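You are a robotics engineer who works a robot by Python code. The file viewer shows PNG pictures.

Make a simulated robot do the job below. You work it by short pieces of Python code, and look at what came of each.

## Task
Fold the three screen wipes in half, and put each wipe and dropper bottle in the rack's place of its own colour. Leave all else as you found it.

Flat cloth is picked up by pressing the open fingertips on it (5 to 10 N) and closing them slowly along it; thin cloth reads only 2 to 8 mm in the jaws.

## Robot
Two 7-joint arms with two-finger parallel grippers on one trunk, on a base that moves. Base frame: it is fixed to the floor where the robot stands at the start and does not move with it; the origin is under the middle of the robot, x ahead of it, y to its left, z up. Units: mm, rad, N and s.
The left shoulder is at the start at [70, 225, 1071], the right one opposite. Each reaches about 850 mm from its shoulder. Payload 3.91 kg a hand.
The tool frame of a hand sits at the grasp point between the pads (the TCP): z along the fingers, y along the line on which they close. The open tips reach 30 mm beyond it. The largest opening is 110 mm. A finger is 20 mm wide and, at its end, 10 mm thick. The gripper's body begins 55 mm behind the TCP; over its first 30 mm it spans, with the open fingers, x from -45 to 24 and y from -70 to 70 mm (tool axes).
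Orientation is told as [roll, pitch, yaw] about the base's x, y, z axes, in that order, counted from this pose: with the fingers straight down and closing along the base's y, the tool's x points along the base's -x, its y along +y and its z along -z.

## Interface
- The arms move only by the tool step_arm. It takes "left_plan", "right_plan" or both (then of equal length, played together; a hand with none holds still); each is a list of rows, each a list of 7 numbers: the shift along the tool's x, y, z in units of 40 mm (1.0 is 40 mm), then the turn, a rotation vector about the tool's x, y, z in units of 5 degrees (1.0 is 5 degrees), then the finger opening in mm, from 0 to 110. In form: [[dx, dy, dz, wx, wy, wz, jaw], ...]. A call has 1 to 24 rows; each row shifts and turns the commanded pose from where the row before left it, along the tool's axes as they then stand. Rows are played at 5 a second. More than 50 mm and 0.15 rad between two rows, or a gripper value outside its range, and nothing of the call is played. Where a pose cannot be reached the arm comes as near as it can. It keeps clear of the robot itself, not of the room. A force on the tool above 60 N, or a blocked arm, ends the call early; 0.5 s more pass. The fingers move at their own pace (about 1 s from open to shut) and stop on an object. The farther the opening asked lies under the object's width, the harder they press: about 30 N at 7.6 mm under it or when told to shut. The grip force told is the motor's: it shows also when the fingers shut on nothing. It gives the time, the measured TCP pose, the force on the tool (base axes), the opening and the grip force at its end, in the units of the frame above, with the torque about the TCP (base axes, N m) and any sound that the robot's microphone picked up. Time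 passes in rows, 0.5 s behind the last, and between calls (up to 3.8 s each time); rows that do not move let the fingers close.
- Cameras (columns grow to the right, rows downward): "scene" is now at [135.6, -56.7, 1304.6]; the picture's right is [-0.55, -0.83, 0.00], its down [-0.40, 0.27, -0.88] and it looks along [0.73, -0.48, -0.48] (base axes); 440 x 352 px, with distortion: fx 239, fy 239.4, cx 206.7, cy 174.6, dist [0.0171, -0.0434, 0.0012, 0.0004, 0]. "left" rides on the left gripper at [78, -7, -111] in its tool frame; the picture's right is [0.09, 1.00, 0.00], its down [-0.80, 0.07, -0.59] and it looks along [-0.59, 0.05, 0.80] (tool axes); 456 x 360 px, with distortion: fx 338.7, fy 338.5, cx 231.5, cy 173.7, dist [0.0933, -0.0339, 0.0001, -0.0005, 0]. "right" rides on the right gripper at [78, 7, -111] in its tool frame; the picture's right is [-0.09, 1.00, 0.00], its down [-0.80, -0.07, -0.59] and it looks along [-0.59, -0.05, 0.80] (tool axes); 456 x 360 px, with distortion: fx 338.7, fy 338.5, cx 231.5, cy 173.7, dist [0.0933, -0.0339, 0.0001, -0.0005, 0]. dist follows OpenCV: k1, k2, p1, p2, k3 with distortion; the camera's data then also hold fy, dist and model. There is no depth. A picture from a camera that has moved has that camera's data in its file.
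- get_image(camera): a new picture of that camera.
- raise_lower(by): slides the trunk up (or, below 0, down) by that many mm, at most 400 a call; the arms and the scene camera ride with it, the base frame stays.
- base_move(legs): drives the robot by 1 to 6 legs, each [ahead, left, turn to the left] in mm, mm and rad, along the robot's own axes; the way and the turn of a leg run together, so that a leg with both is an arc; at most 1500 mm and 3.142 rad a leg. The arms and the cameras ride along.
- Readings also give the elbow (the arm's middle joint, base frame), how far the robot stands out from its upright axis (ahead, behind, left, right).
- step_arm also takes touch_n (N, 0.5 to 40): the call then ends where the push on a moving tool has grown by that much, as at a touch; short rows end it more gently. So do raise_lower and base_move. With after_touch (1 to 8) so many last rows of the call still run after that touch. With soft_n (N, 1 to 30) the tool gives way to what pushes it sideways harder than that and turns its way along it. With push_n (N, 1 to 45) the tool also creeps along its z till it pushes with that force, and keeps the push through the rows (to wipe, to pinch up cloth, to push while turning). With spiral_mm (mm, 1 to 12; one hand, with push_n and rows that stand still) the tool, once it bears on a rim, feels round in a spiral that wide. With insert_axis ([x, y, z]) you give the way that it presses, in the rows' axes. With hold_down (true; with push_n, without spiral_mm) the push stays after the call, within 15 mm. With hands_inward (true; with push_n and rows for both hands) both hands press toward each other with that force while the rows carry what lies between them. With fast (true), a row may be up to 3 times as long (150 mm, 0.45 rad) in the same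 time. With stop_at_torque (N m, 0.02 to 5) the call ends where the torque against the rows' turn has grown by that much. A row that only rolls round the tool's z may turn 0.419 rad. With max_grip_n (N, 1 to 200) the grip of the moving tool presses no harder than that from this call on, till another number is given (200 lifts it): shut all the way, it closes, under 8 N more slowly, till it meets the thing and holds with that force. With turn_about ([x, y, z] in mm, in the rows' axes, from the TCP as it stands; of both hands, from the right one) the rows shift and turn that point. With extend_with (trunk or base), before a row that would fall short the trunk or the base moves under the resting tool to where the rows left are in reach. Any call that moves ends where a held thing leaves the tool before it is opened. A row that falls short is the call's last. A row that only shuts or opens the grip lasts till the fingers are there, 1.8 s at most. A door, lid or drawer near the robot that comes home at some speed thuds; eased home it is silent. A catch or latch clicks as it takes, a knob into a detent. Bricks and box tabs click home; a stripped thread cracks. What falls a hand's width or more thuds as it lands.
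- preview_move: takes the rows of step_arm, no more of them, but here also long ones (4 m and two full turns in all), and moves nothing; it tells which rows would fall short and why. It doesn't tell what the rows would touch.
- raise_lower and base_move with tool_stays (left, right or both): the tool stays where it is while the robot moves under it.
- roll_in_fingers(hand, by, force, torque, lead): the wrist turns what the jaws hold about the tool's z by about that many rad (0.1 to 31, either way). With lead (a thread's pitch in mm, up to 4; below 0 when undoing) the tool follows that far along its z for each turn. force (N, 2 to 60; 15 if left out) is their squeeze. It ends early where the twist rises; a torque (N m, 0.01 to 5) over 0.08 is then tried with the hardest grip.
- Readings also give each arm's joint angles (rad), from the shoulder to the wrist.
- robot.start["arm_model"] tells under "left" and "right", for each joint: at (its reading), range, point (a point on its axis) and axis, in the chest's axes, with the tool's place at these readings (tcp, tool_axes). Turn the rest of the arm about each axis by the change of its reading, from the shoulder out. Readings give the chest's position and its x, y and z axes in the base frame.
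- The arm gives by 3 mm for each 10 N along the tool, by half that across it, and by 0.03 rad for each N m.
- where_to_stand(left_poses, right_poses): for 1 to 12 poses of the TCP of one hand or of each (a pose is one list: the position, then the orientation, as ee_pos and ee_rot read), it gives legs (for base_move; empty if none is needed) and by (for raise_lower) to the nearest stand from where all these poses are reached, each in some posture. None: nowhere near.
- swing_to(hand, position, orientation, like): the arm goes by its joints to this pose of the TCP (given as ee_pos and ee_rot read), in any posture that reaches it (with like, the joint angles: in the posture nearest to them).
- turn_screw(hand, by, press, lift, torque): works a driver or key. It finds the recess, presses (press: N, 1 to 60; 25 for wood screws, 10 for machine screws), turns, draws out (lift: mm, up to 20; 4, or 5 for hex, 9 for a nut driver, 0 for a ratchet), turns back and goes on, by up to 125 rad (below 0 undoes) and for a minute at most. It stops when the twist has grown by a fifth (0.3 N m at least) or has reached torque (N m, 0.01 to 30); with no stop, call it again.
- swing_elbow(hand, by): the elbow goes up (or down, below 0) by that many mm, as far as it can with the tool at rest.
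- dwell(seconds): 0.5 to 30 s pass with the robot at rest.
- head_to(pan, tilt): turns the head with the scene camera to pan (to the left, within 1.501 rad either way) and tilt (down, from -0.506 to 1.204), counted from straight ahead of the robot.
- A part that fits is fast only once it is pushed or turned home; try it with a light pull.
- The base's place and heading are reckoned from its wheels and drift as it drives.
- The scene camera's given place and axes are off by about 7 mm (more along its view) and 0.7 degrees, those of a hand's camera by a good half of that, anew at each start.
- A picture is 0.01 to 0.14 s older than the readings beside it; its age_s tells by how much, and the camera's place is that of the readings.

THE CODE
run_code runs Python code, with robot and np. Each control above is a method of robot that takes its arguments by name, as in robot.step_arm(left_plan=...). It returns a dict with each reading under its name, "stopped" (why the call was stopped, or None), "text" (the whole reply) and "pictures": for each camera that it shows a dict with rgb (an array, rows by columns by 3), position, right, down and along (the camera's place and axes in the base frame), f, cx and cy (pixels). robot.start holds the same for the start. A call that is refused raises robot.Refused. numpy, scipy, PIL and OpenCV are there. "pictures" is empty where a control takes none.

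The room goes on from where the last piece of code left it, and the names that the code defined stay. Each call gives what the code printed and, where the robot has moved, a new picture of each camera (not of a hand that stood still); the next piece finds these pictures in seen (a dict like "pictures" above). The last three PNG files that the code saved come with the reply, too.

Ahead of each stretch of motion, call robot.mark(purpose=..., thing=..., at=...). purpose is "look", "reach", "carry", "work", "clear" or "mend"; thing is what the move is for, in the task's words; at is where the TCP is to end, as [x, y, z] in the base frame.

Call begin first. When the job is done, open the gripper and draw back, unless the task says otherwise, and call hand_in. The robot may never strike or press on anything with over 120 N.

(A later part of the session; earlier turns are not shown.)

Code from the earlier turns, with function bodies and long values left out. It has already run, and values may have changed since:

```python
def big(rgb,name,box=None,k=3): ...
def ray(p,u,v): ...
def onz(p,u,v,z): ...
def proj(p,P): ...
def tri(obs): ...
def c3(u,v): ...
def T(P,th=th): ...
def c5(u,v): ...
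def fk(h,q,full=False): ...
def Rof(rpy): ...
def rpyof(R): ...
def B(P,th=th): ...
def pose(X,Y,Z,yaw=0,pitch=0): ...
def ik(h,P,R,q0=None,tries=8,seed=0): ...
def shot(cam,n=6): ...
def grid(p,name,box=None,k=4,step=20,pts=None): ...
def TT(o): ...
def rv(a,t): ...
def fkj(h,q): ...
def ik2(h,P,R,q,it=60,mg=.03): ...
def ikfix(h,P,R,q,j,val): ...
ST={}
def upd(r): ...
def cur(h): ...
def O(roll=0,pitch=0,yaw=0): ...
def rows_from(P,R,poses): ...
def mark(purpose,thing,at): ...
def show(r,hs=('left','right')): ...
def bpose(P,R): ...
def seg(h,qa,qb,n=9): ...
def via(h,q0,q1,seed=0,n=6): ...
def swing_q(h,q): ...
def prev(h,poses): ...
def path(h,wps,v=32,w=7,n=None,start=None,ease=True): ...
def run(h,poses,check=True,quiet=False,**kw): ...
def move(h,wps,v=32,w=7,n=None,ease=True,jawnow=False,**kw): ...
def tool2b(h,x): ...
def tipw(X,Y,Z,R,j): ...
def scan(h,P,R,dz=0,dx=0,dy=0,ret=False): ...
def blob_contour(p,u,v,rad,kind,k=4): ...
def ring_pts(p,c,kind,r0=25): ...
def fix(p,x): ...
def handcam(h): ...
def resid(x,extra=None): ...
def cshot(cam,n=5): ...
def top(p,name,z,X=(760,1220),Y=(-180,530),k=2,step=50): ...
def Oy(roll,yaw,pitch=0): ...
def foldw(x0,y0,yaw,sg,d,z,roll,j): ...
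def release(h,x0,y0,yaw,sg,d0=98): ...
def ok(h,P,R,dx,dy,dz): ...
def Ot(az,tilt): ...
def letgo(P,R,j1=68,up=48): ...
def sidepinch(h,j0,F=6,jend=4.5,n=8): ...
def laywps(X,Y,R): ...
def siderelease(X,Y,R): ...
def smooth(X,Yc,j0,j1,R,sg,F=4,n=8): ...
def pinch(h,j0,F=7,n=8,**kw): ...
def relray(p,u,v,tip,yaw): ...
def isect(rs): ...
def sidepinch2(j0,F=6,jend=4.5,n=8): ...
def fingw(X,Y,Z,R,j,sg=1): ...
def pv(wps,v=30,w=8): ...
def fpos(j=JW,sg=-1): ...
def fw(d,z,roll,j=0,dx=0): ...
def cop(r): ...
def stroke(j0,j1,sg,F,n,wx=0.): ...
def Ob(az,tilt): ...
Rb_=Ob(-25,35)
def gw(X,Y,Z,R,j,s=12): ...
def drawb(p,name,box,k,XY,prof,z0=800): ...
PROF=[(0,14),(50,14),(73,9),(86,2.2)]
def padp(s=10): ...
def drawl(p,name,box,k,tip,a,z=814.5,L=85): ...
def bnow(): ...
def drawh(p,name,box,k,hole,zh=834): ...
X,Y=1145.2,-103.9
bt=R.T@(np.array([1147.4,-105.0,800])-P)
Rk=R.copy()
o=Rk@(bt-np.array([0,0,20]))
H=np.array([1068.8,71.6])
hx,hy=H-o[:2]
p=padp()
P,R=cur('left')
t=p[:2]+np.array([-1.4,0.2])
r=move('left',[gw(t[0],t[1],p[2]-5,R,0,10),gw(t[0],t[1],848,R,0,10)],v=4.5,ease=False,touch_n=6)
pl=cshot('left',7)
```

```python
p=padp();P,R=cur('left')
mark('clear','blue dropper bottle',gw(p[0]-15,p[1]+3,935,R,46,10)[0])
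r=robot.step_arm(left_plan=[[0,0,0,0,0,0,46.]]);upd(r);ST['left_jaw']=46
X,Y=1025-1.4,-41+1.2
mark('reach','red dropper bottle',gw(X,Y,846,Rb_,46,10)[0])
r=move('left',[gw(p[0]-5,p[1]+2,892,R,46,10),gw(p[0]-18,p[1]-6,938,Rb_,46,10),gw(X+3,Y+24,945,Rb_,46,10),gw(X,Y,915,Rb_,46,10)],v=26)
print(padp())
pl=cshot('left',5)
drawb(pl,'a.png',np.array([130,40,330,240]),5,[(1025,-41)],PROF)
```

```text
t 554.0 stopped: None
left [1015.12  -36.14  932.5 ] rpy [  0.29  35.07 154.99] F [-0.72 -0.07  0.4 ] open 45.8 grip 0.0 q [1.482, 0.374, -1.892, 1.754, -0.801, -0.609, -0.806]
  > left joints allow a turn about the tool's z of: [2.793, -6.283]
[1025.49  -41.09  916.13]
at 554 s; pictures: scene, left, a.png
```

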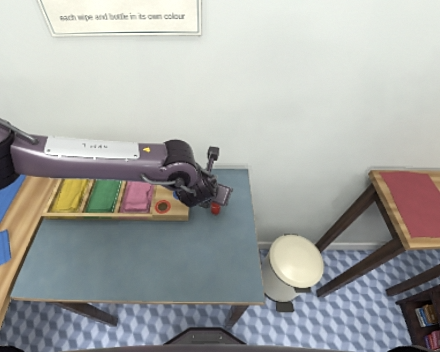

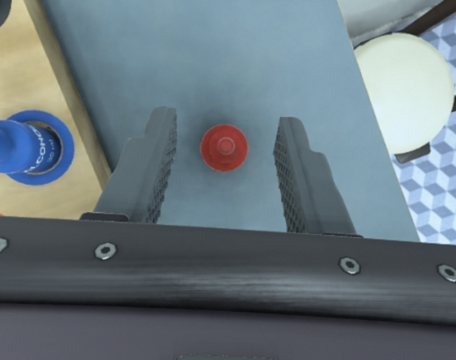

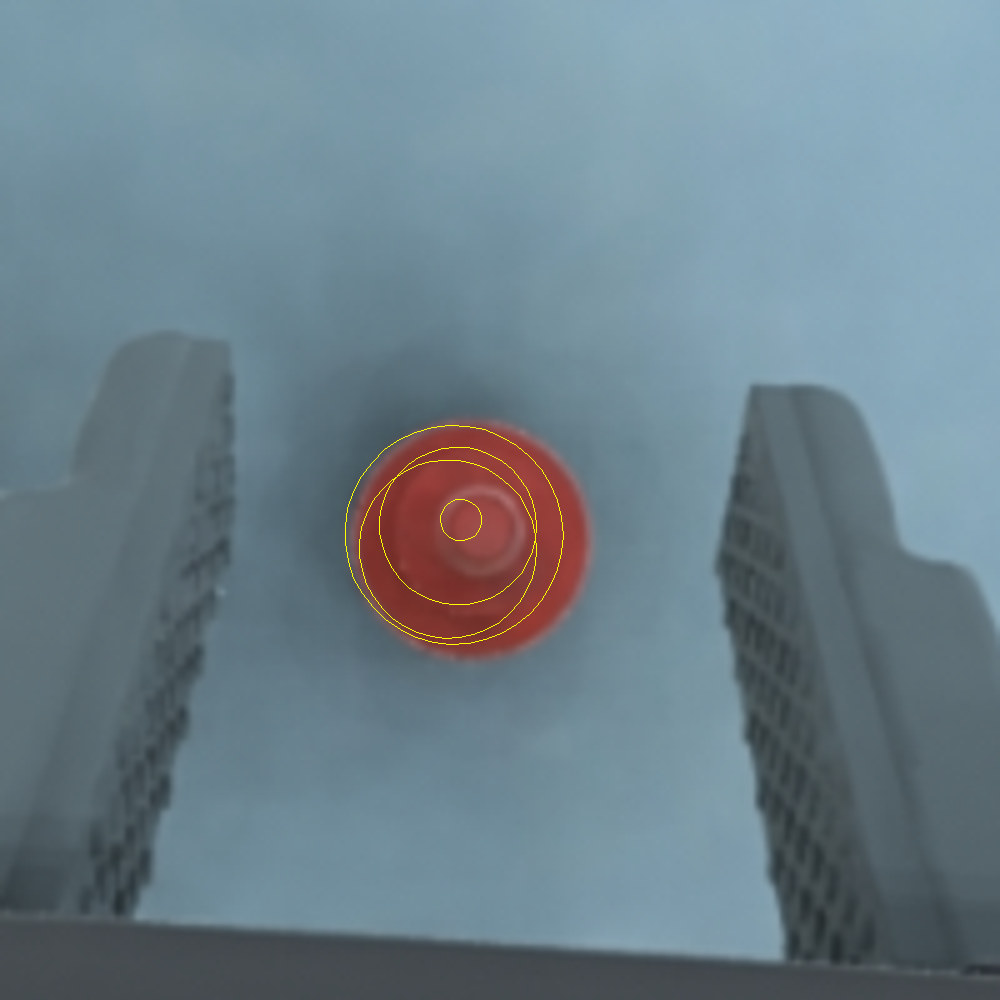

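```python
X,Y=1022.6,-42.3
r=move('left',[gw(X,Y,885,Rb_,46,10),gw(X,Y,845,Rb_,46,10)],v=16)
print(padp())
if not r['stopped'] and np.linalg.norm(padp()[:2]-[X,Y])<4:
    r=robot.step_arm(left_plan=[[0,0,0,0,0,0,0.]],max_grip_n=15);ST['left_jaw']=0;show(r,['left'])
print(padp())
pl=cshot('left',7)
P,R=cur('left')
bt=R.T@(np.array([1023.6,-42.8,800])-P);at_=R.T@np.array([0,0,1.])
drawh(pl,'a.png',[150,65,310,235],6,(0,0))
```

```text
t 555.8 stopped: None
left [1010.72  -34.7   860.4 ] rpy [  0.11  35.01 155.16] F [ 0.74 -0.43 -0.2 ] open 45.8 grip 0.0 q [1.375, 0.318, -2.018, 1.625, -0.583, -0.644, -0.918]
  > left joints allow a turn about the tool's z of: [2.618, -5.411]
[1021.11  -39.55  844.02]
t 557.3 stopped: None
left [1010.93  -35.43  860.5 ] rpy [ -0.34  35.29 154.93] F [ 0.29 -0.67  1.7 ] open 28.9 grip 14.6 q [1.375, 0.316, -2.019, 1.628, -0.585, -0.653, -0.918]
  > left joints allow a turn about the tool's z of: [2.618, -5.411]
[1021.44  -40.22  844.18]
at 557 s; pictures: scene, left, a.png
```

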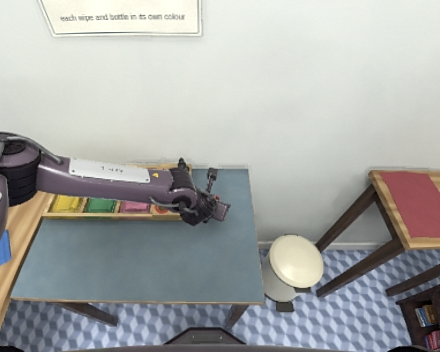

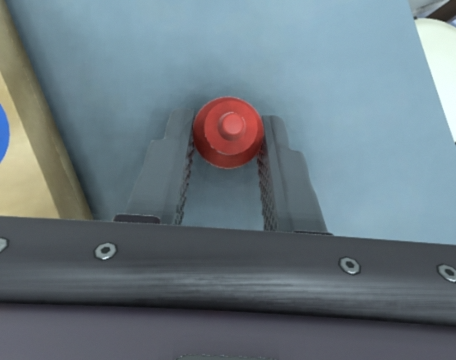

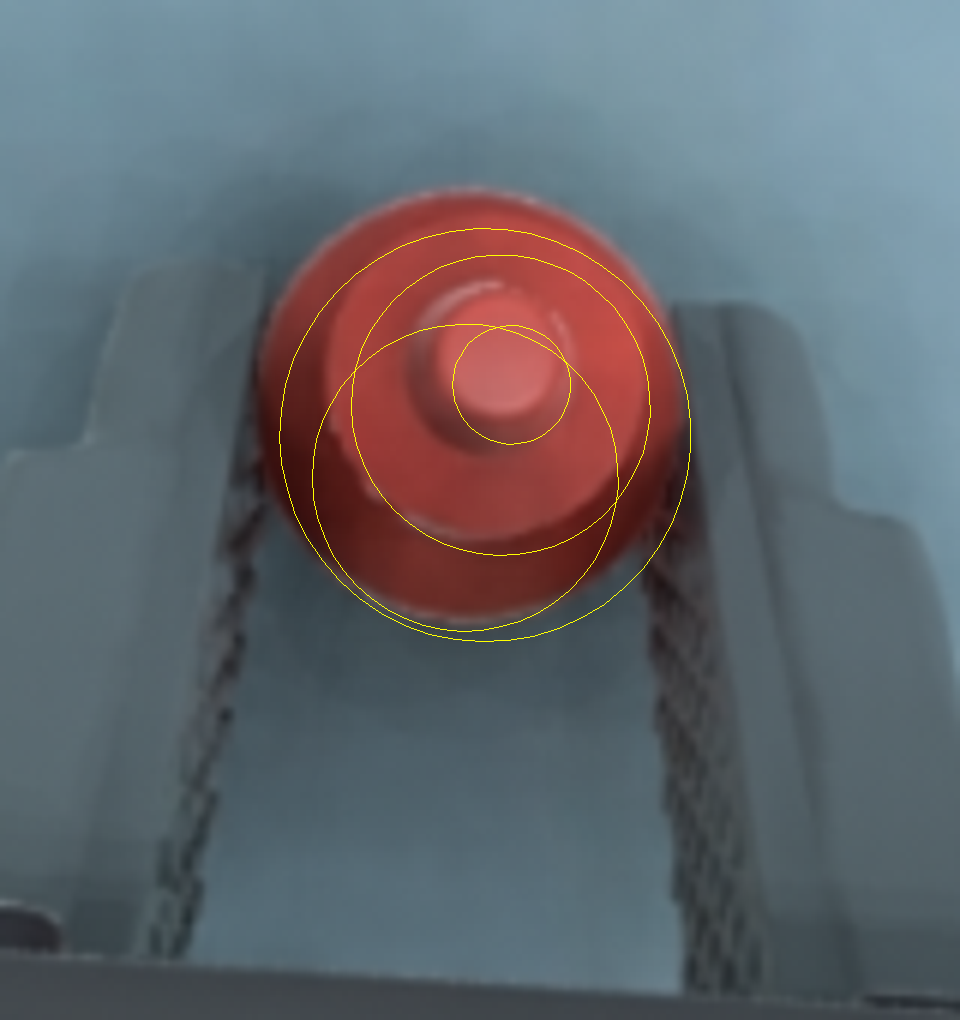

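```python
bt=R.T@(np.array([1026.2,-42.5,800])-P)
Rk=Ob(-25,35.2)
o=Rk@(bt-np.array([0,0,20]));print(o,Rk@at_)
H=np.array([1018.5,123.7]);hx,hy=H-o[:2]
mark('carry','red dropper bottle',gw(hx,hy,857,Rk,0,10)[0])
p=padp()
r=move('left',[gw(p[0]-2,p[1]+3,880,Rk,0,10),gw(p[0]-16,p[1]+45,922,Rk,0,10),gw(hx-8,hy-30,920,Rk,0,10),gw(hx,hy,891,Rk,0,10)],v=26)
print(padp(),bnow())
pl=cshot('left',7);drawh(pl,'a.png',[150,65,310,235],6,H)
```

```text
[  4.59  -2.46 -44.18] [0. 0. 1.]
t 560.3 stopped: None
left [1005.49  133.03  908.7 ] rpy [  0.46  34.78 155.39] F [-0.56  0.06 -0.3 ] open 28.9 grip 14.8 q [1.503, 0.897, -2.063, 1.953, -0.483, -0.513, -1.218]
  > left joints allow a turn about the tool's z of: [1.92, -4.538]
[1015.8   128.13  892.27] (array([1019.98,  125.56,  848.05]), array([0.01, 0.01, 1.  ]))
at 560 s; pictures: scene, left, a.png
```

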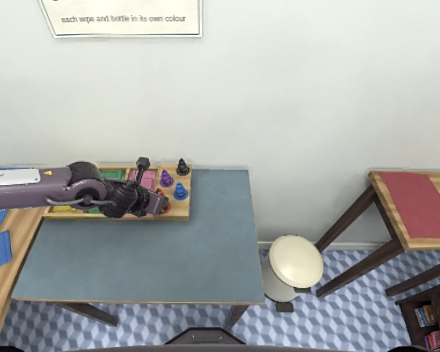

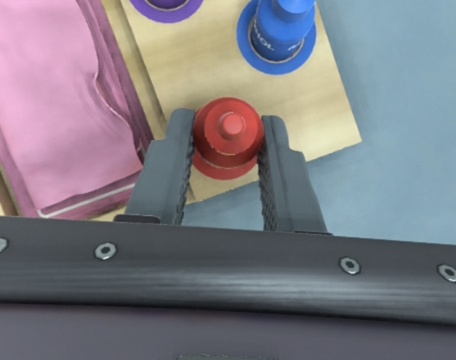

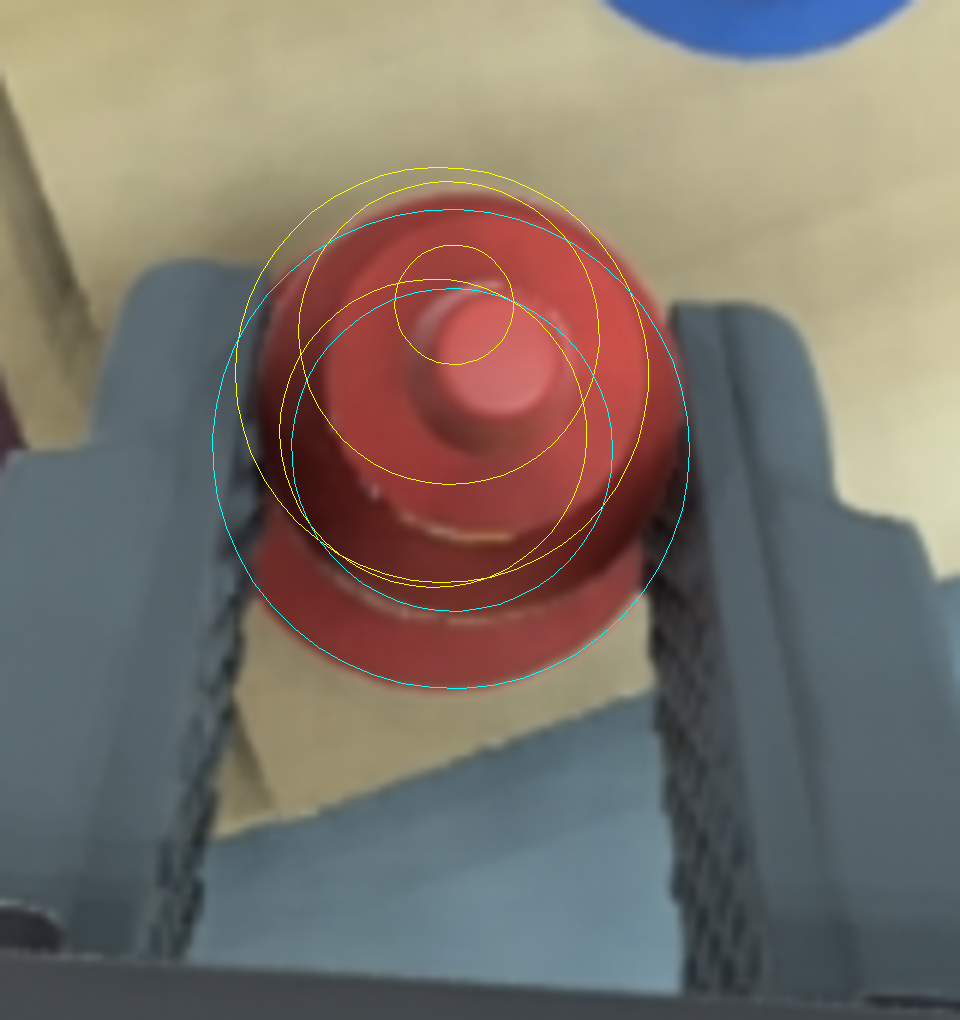

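```python
bb=T(onz(pl,227.7,132.2,898));hh=T(onz(pl,224.0,139.5,834));d=(hh-bb)[:2];print(bb,hh,d)
assert np.linalg.norm(d)<2.5
p=padp();P,R=cur('left');t=p[:2]+d
r=move('left',[gw(t[0],t[1],p[2]-7,R,0,10),gw(t[0],t[1],847,R,0,10)],v=4.5,ease=False,touch_n=6)
print(padp(),bnow())
pl=cshot('left',7);drawh(pl,'a.png',[150,65,310,235],6,H)
```

```text
[1018.    124.88  898.  ] [1018.78  124.23  834.  ] [ 0.78 -0.66]
t 563.0 stopped: stopped in row 11 (left hand): the force on the tool changed by as much as was asked; the commanded pose now lies on the row's line, as far along as the tool got
left [1005.78  129.66  873.3 ] rpy [  0.29  34.89 155.39] F [ 0.09  0.84 -0.8 ] open 28.9 grip 14.1 q [1.445, 0.843, -2.119, 1.878, -0.368, -0.52, -1.264]
  > left joints allow a turn about the tool's z of: [1.92, -6.283]
  > stopped in row 11 (left hand): the force on the tool changed by as much as was asked; the commanded pose now lies on the row's line, as far along as the tool got
[1016.14  124.8   856.9 ] (array([1020.46,  122.29,  812.69]), array([0.01, 0.01, 1.  ]))
at 563 s; pictures: scene, left, a.png
```

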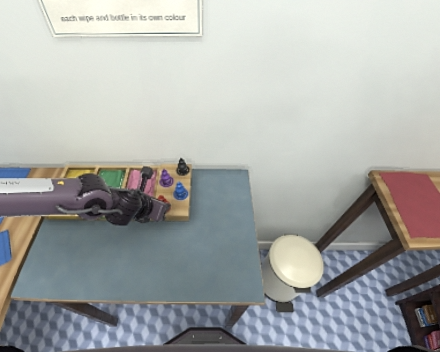

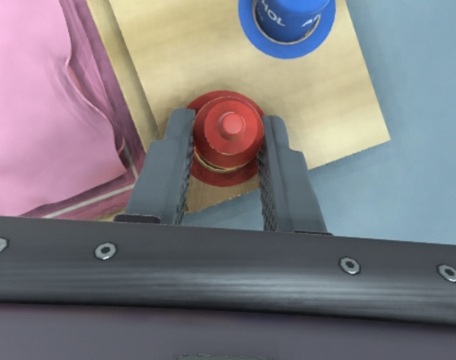

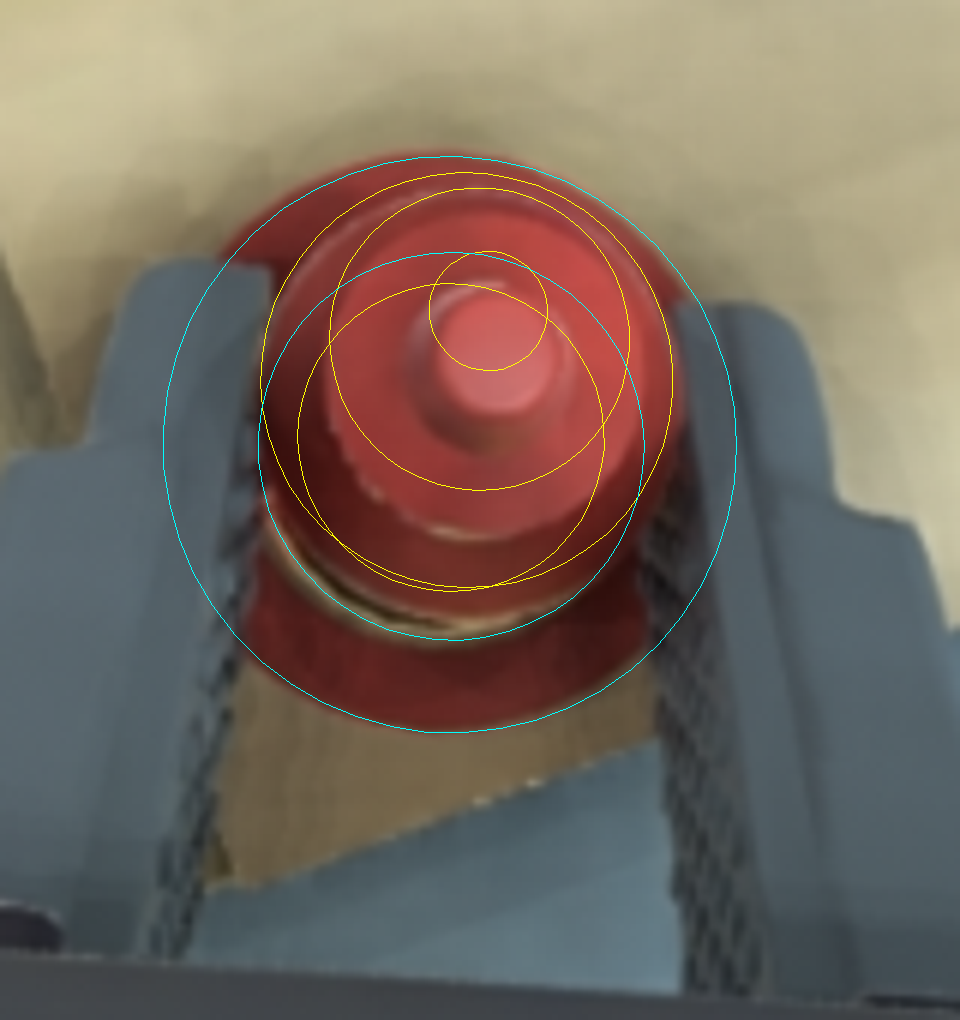

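```python
p=padp();P,R=cur('left')
Rf=Ob(-5,45)
wps=[gw(p[0]-5,p[1]+2,892,R,46,10),gw(p[0]-22,p[1]+14,950,R,50,10),gw(950,250,1070,Rf,100,10)]
mark('clear','red dropper bottle',wps[-1][0])
r=robot.step_arm(left_plan=[[0,0,0,0,0,0,46.]]);upd(r);ST['left_jaw']=46
r=move('left',wps,v=30)
print(padp())
pl=cshot('left',7);ps=cshot('scene',9)
grid(pl,'a.png',(0,0,456,240),3,0)
grid(ps,'b.png',(30,140,270,240),5,0)
```

```text
t 567.2 stopped: None
left [ 935.21  252.21 1084.  ] rpy [  0.11  45.26 174.92] F [1.18 0.45 0.5 ] open 100.0 grip 0.0 q [1.827, 1.583, -1.866, 2.506, -0.939, -0.581, -0.934]
  > left joints allow a turn about the tool's z of: [2.094, -3.84]
[ 949.36  250.91 1069.92]
at 567 s; pictures: scene, left, a.png, b.png
```

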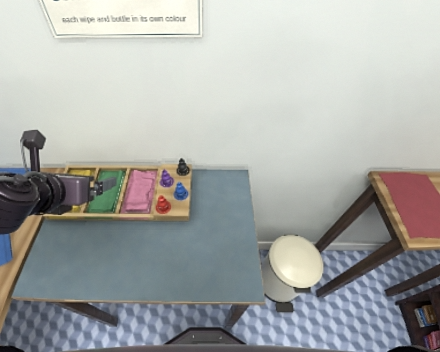

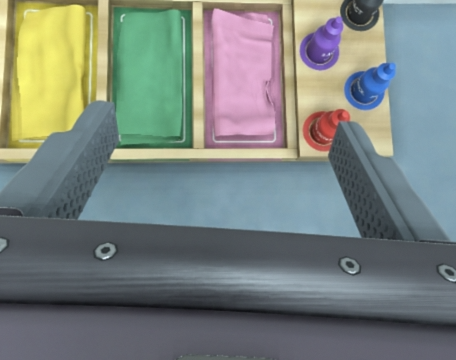

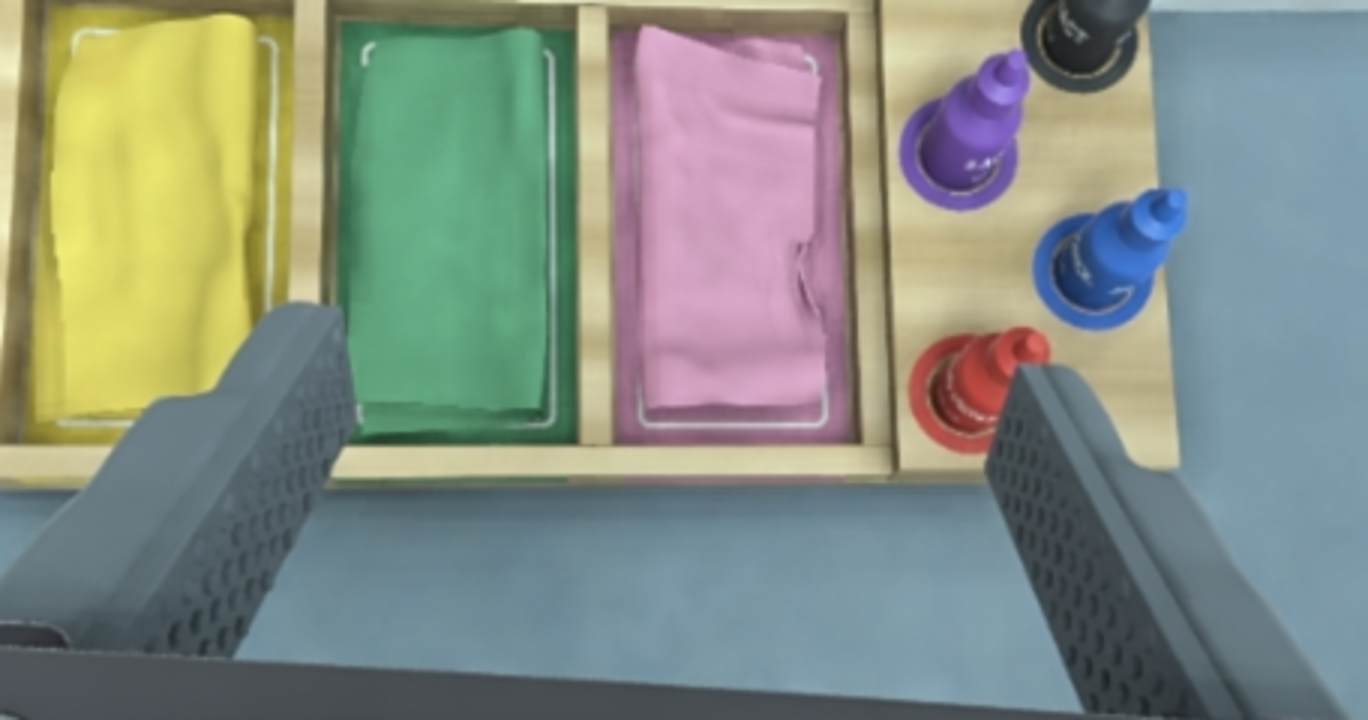

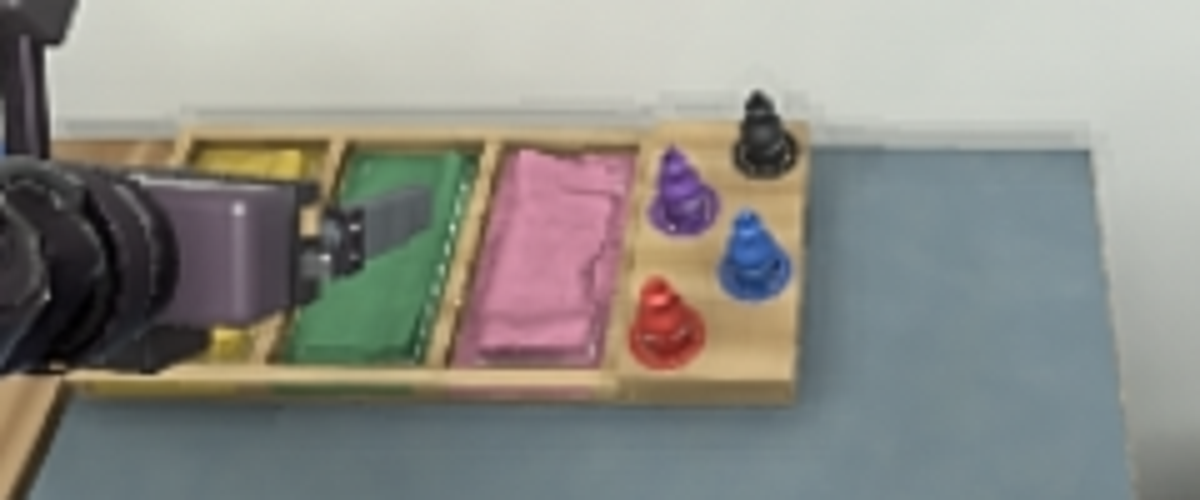

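Request:
hand_in()

```text
Handed in.
```

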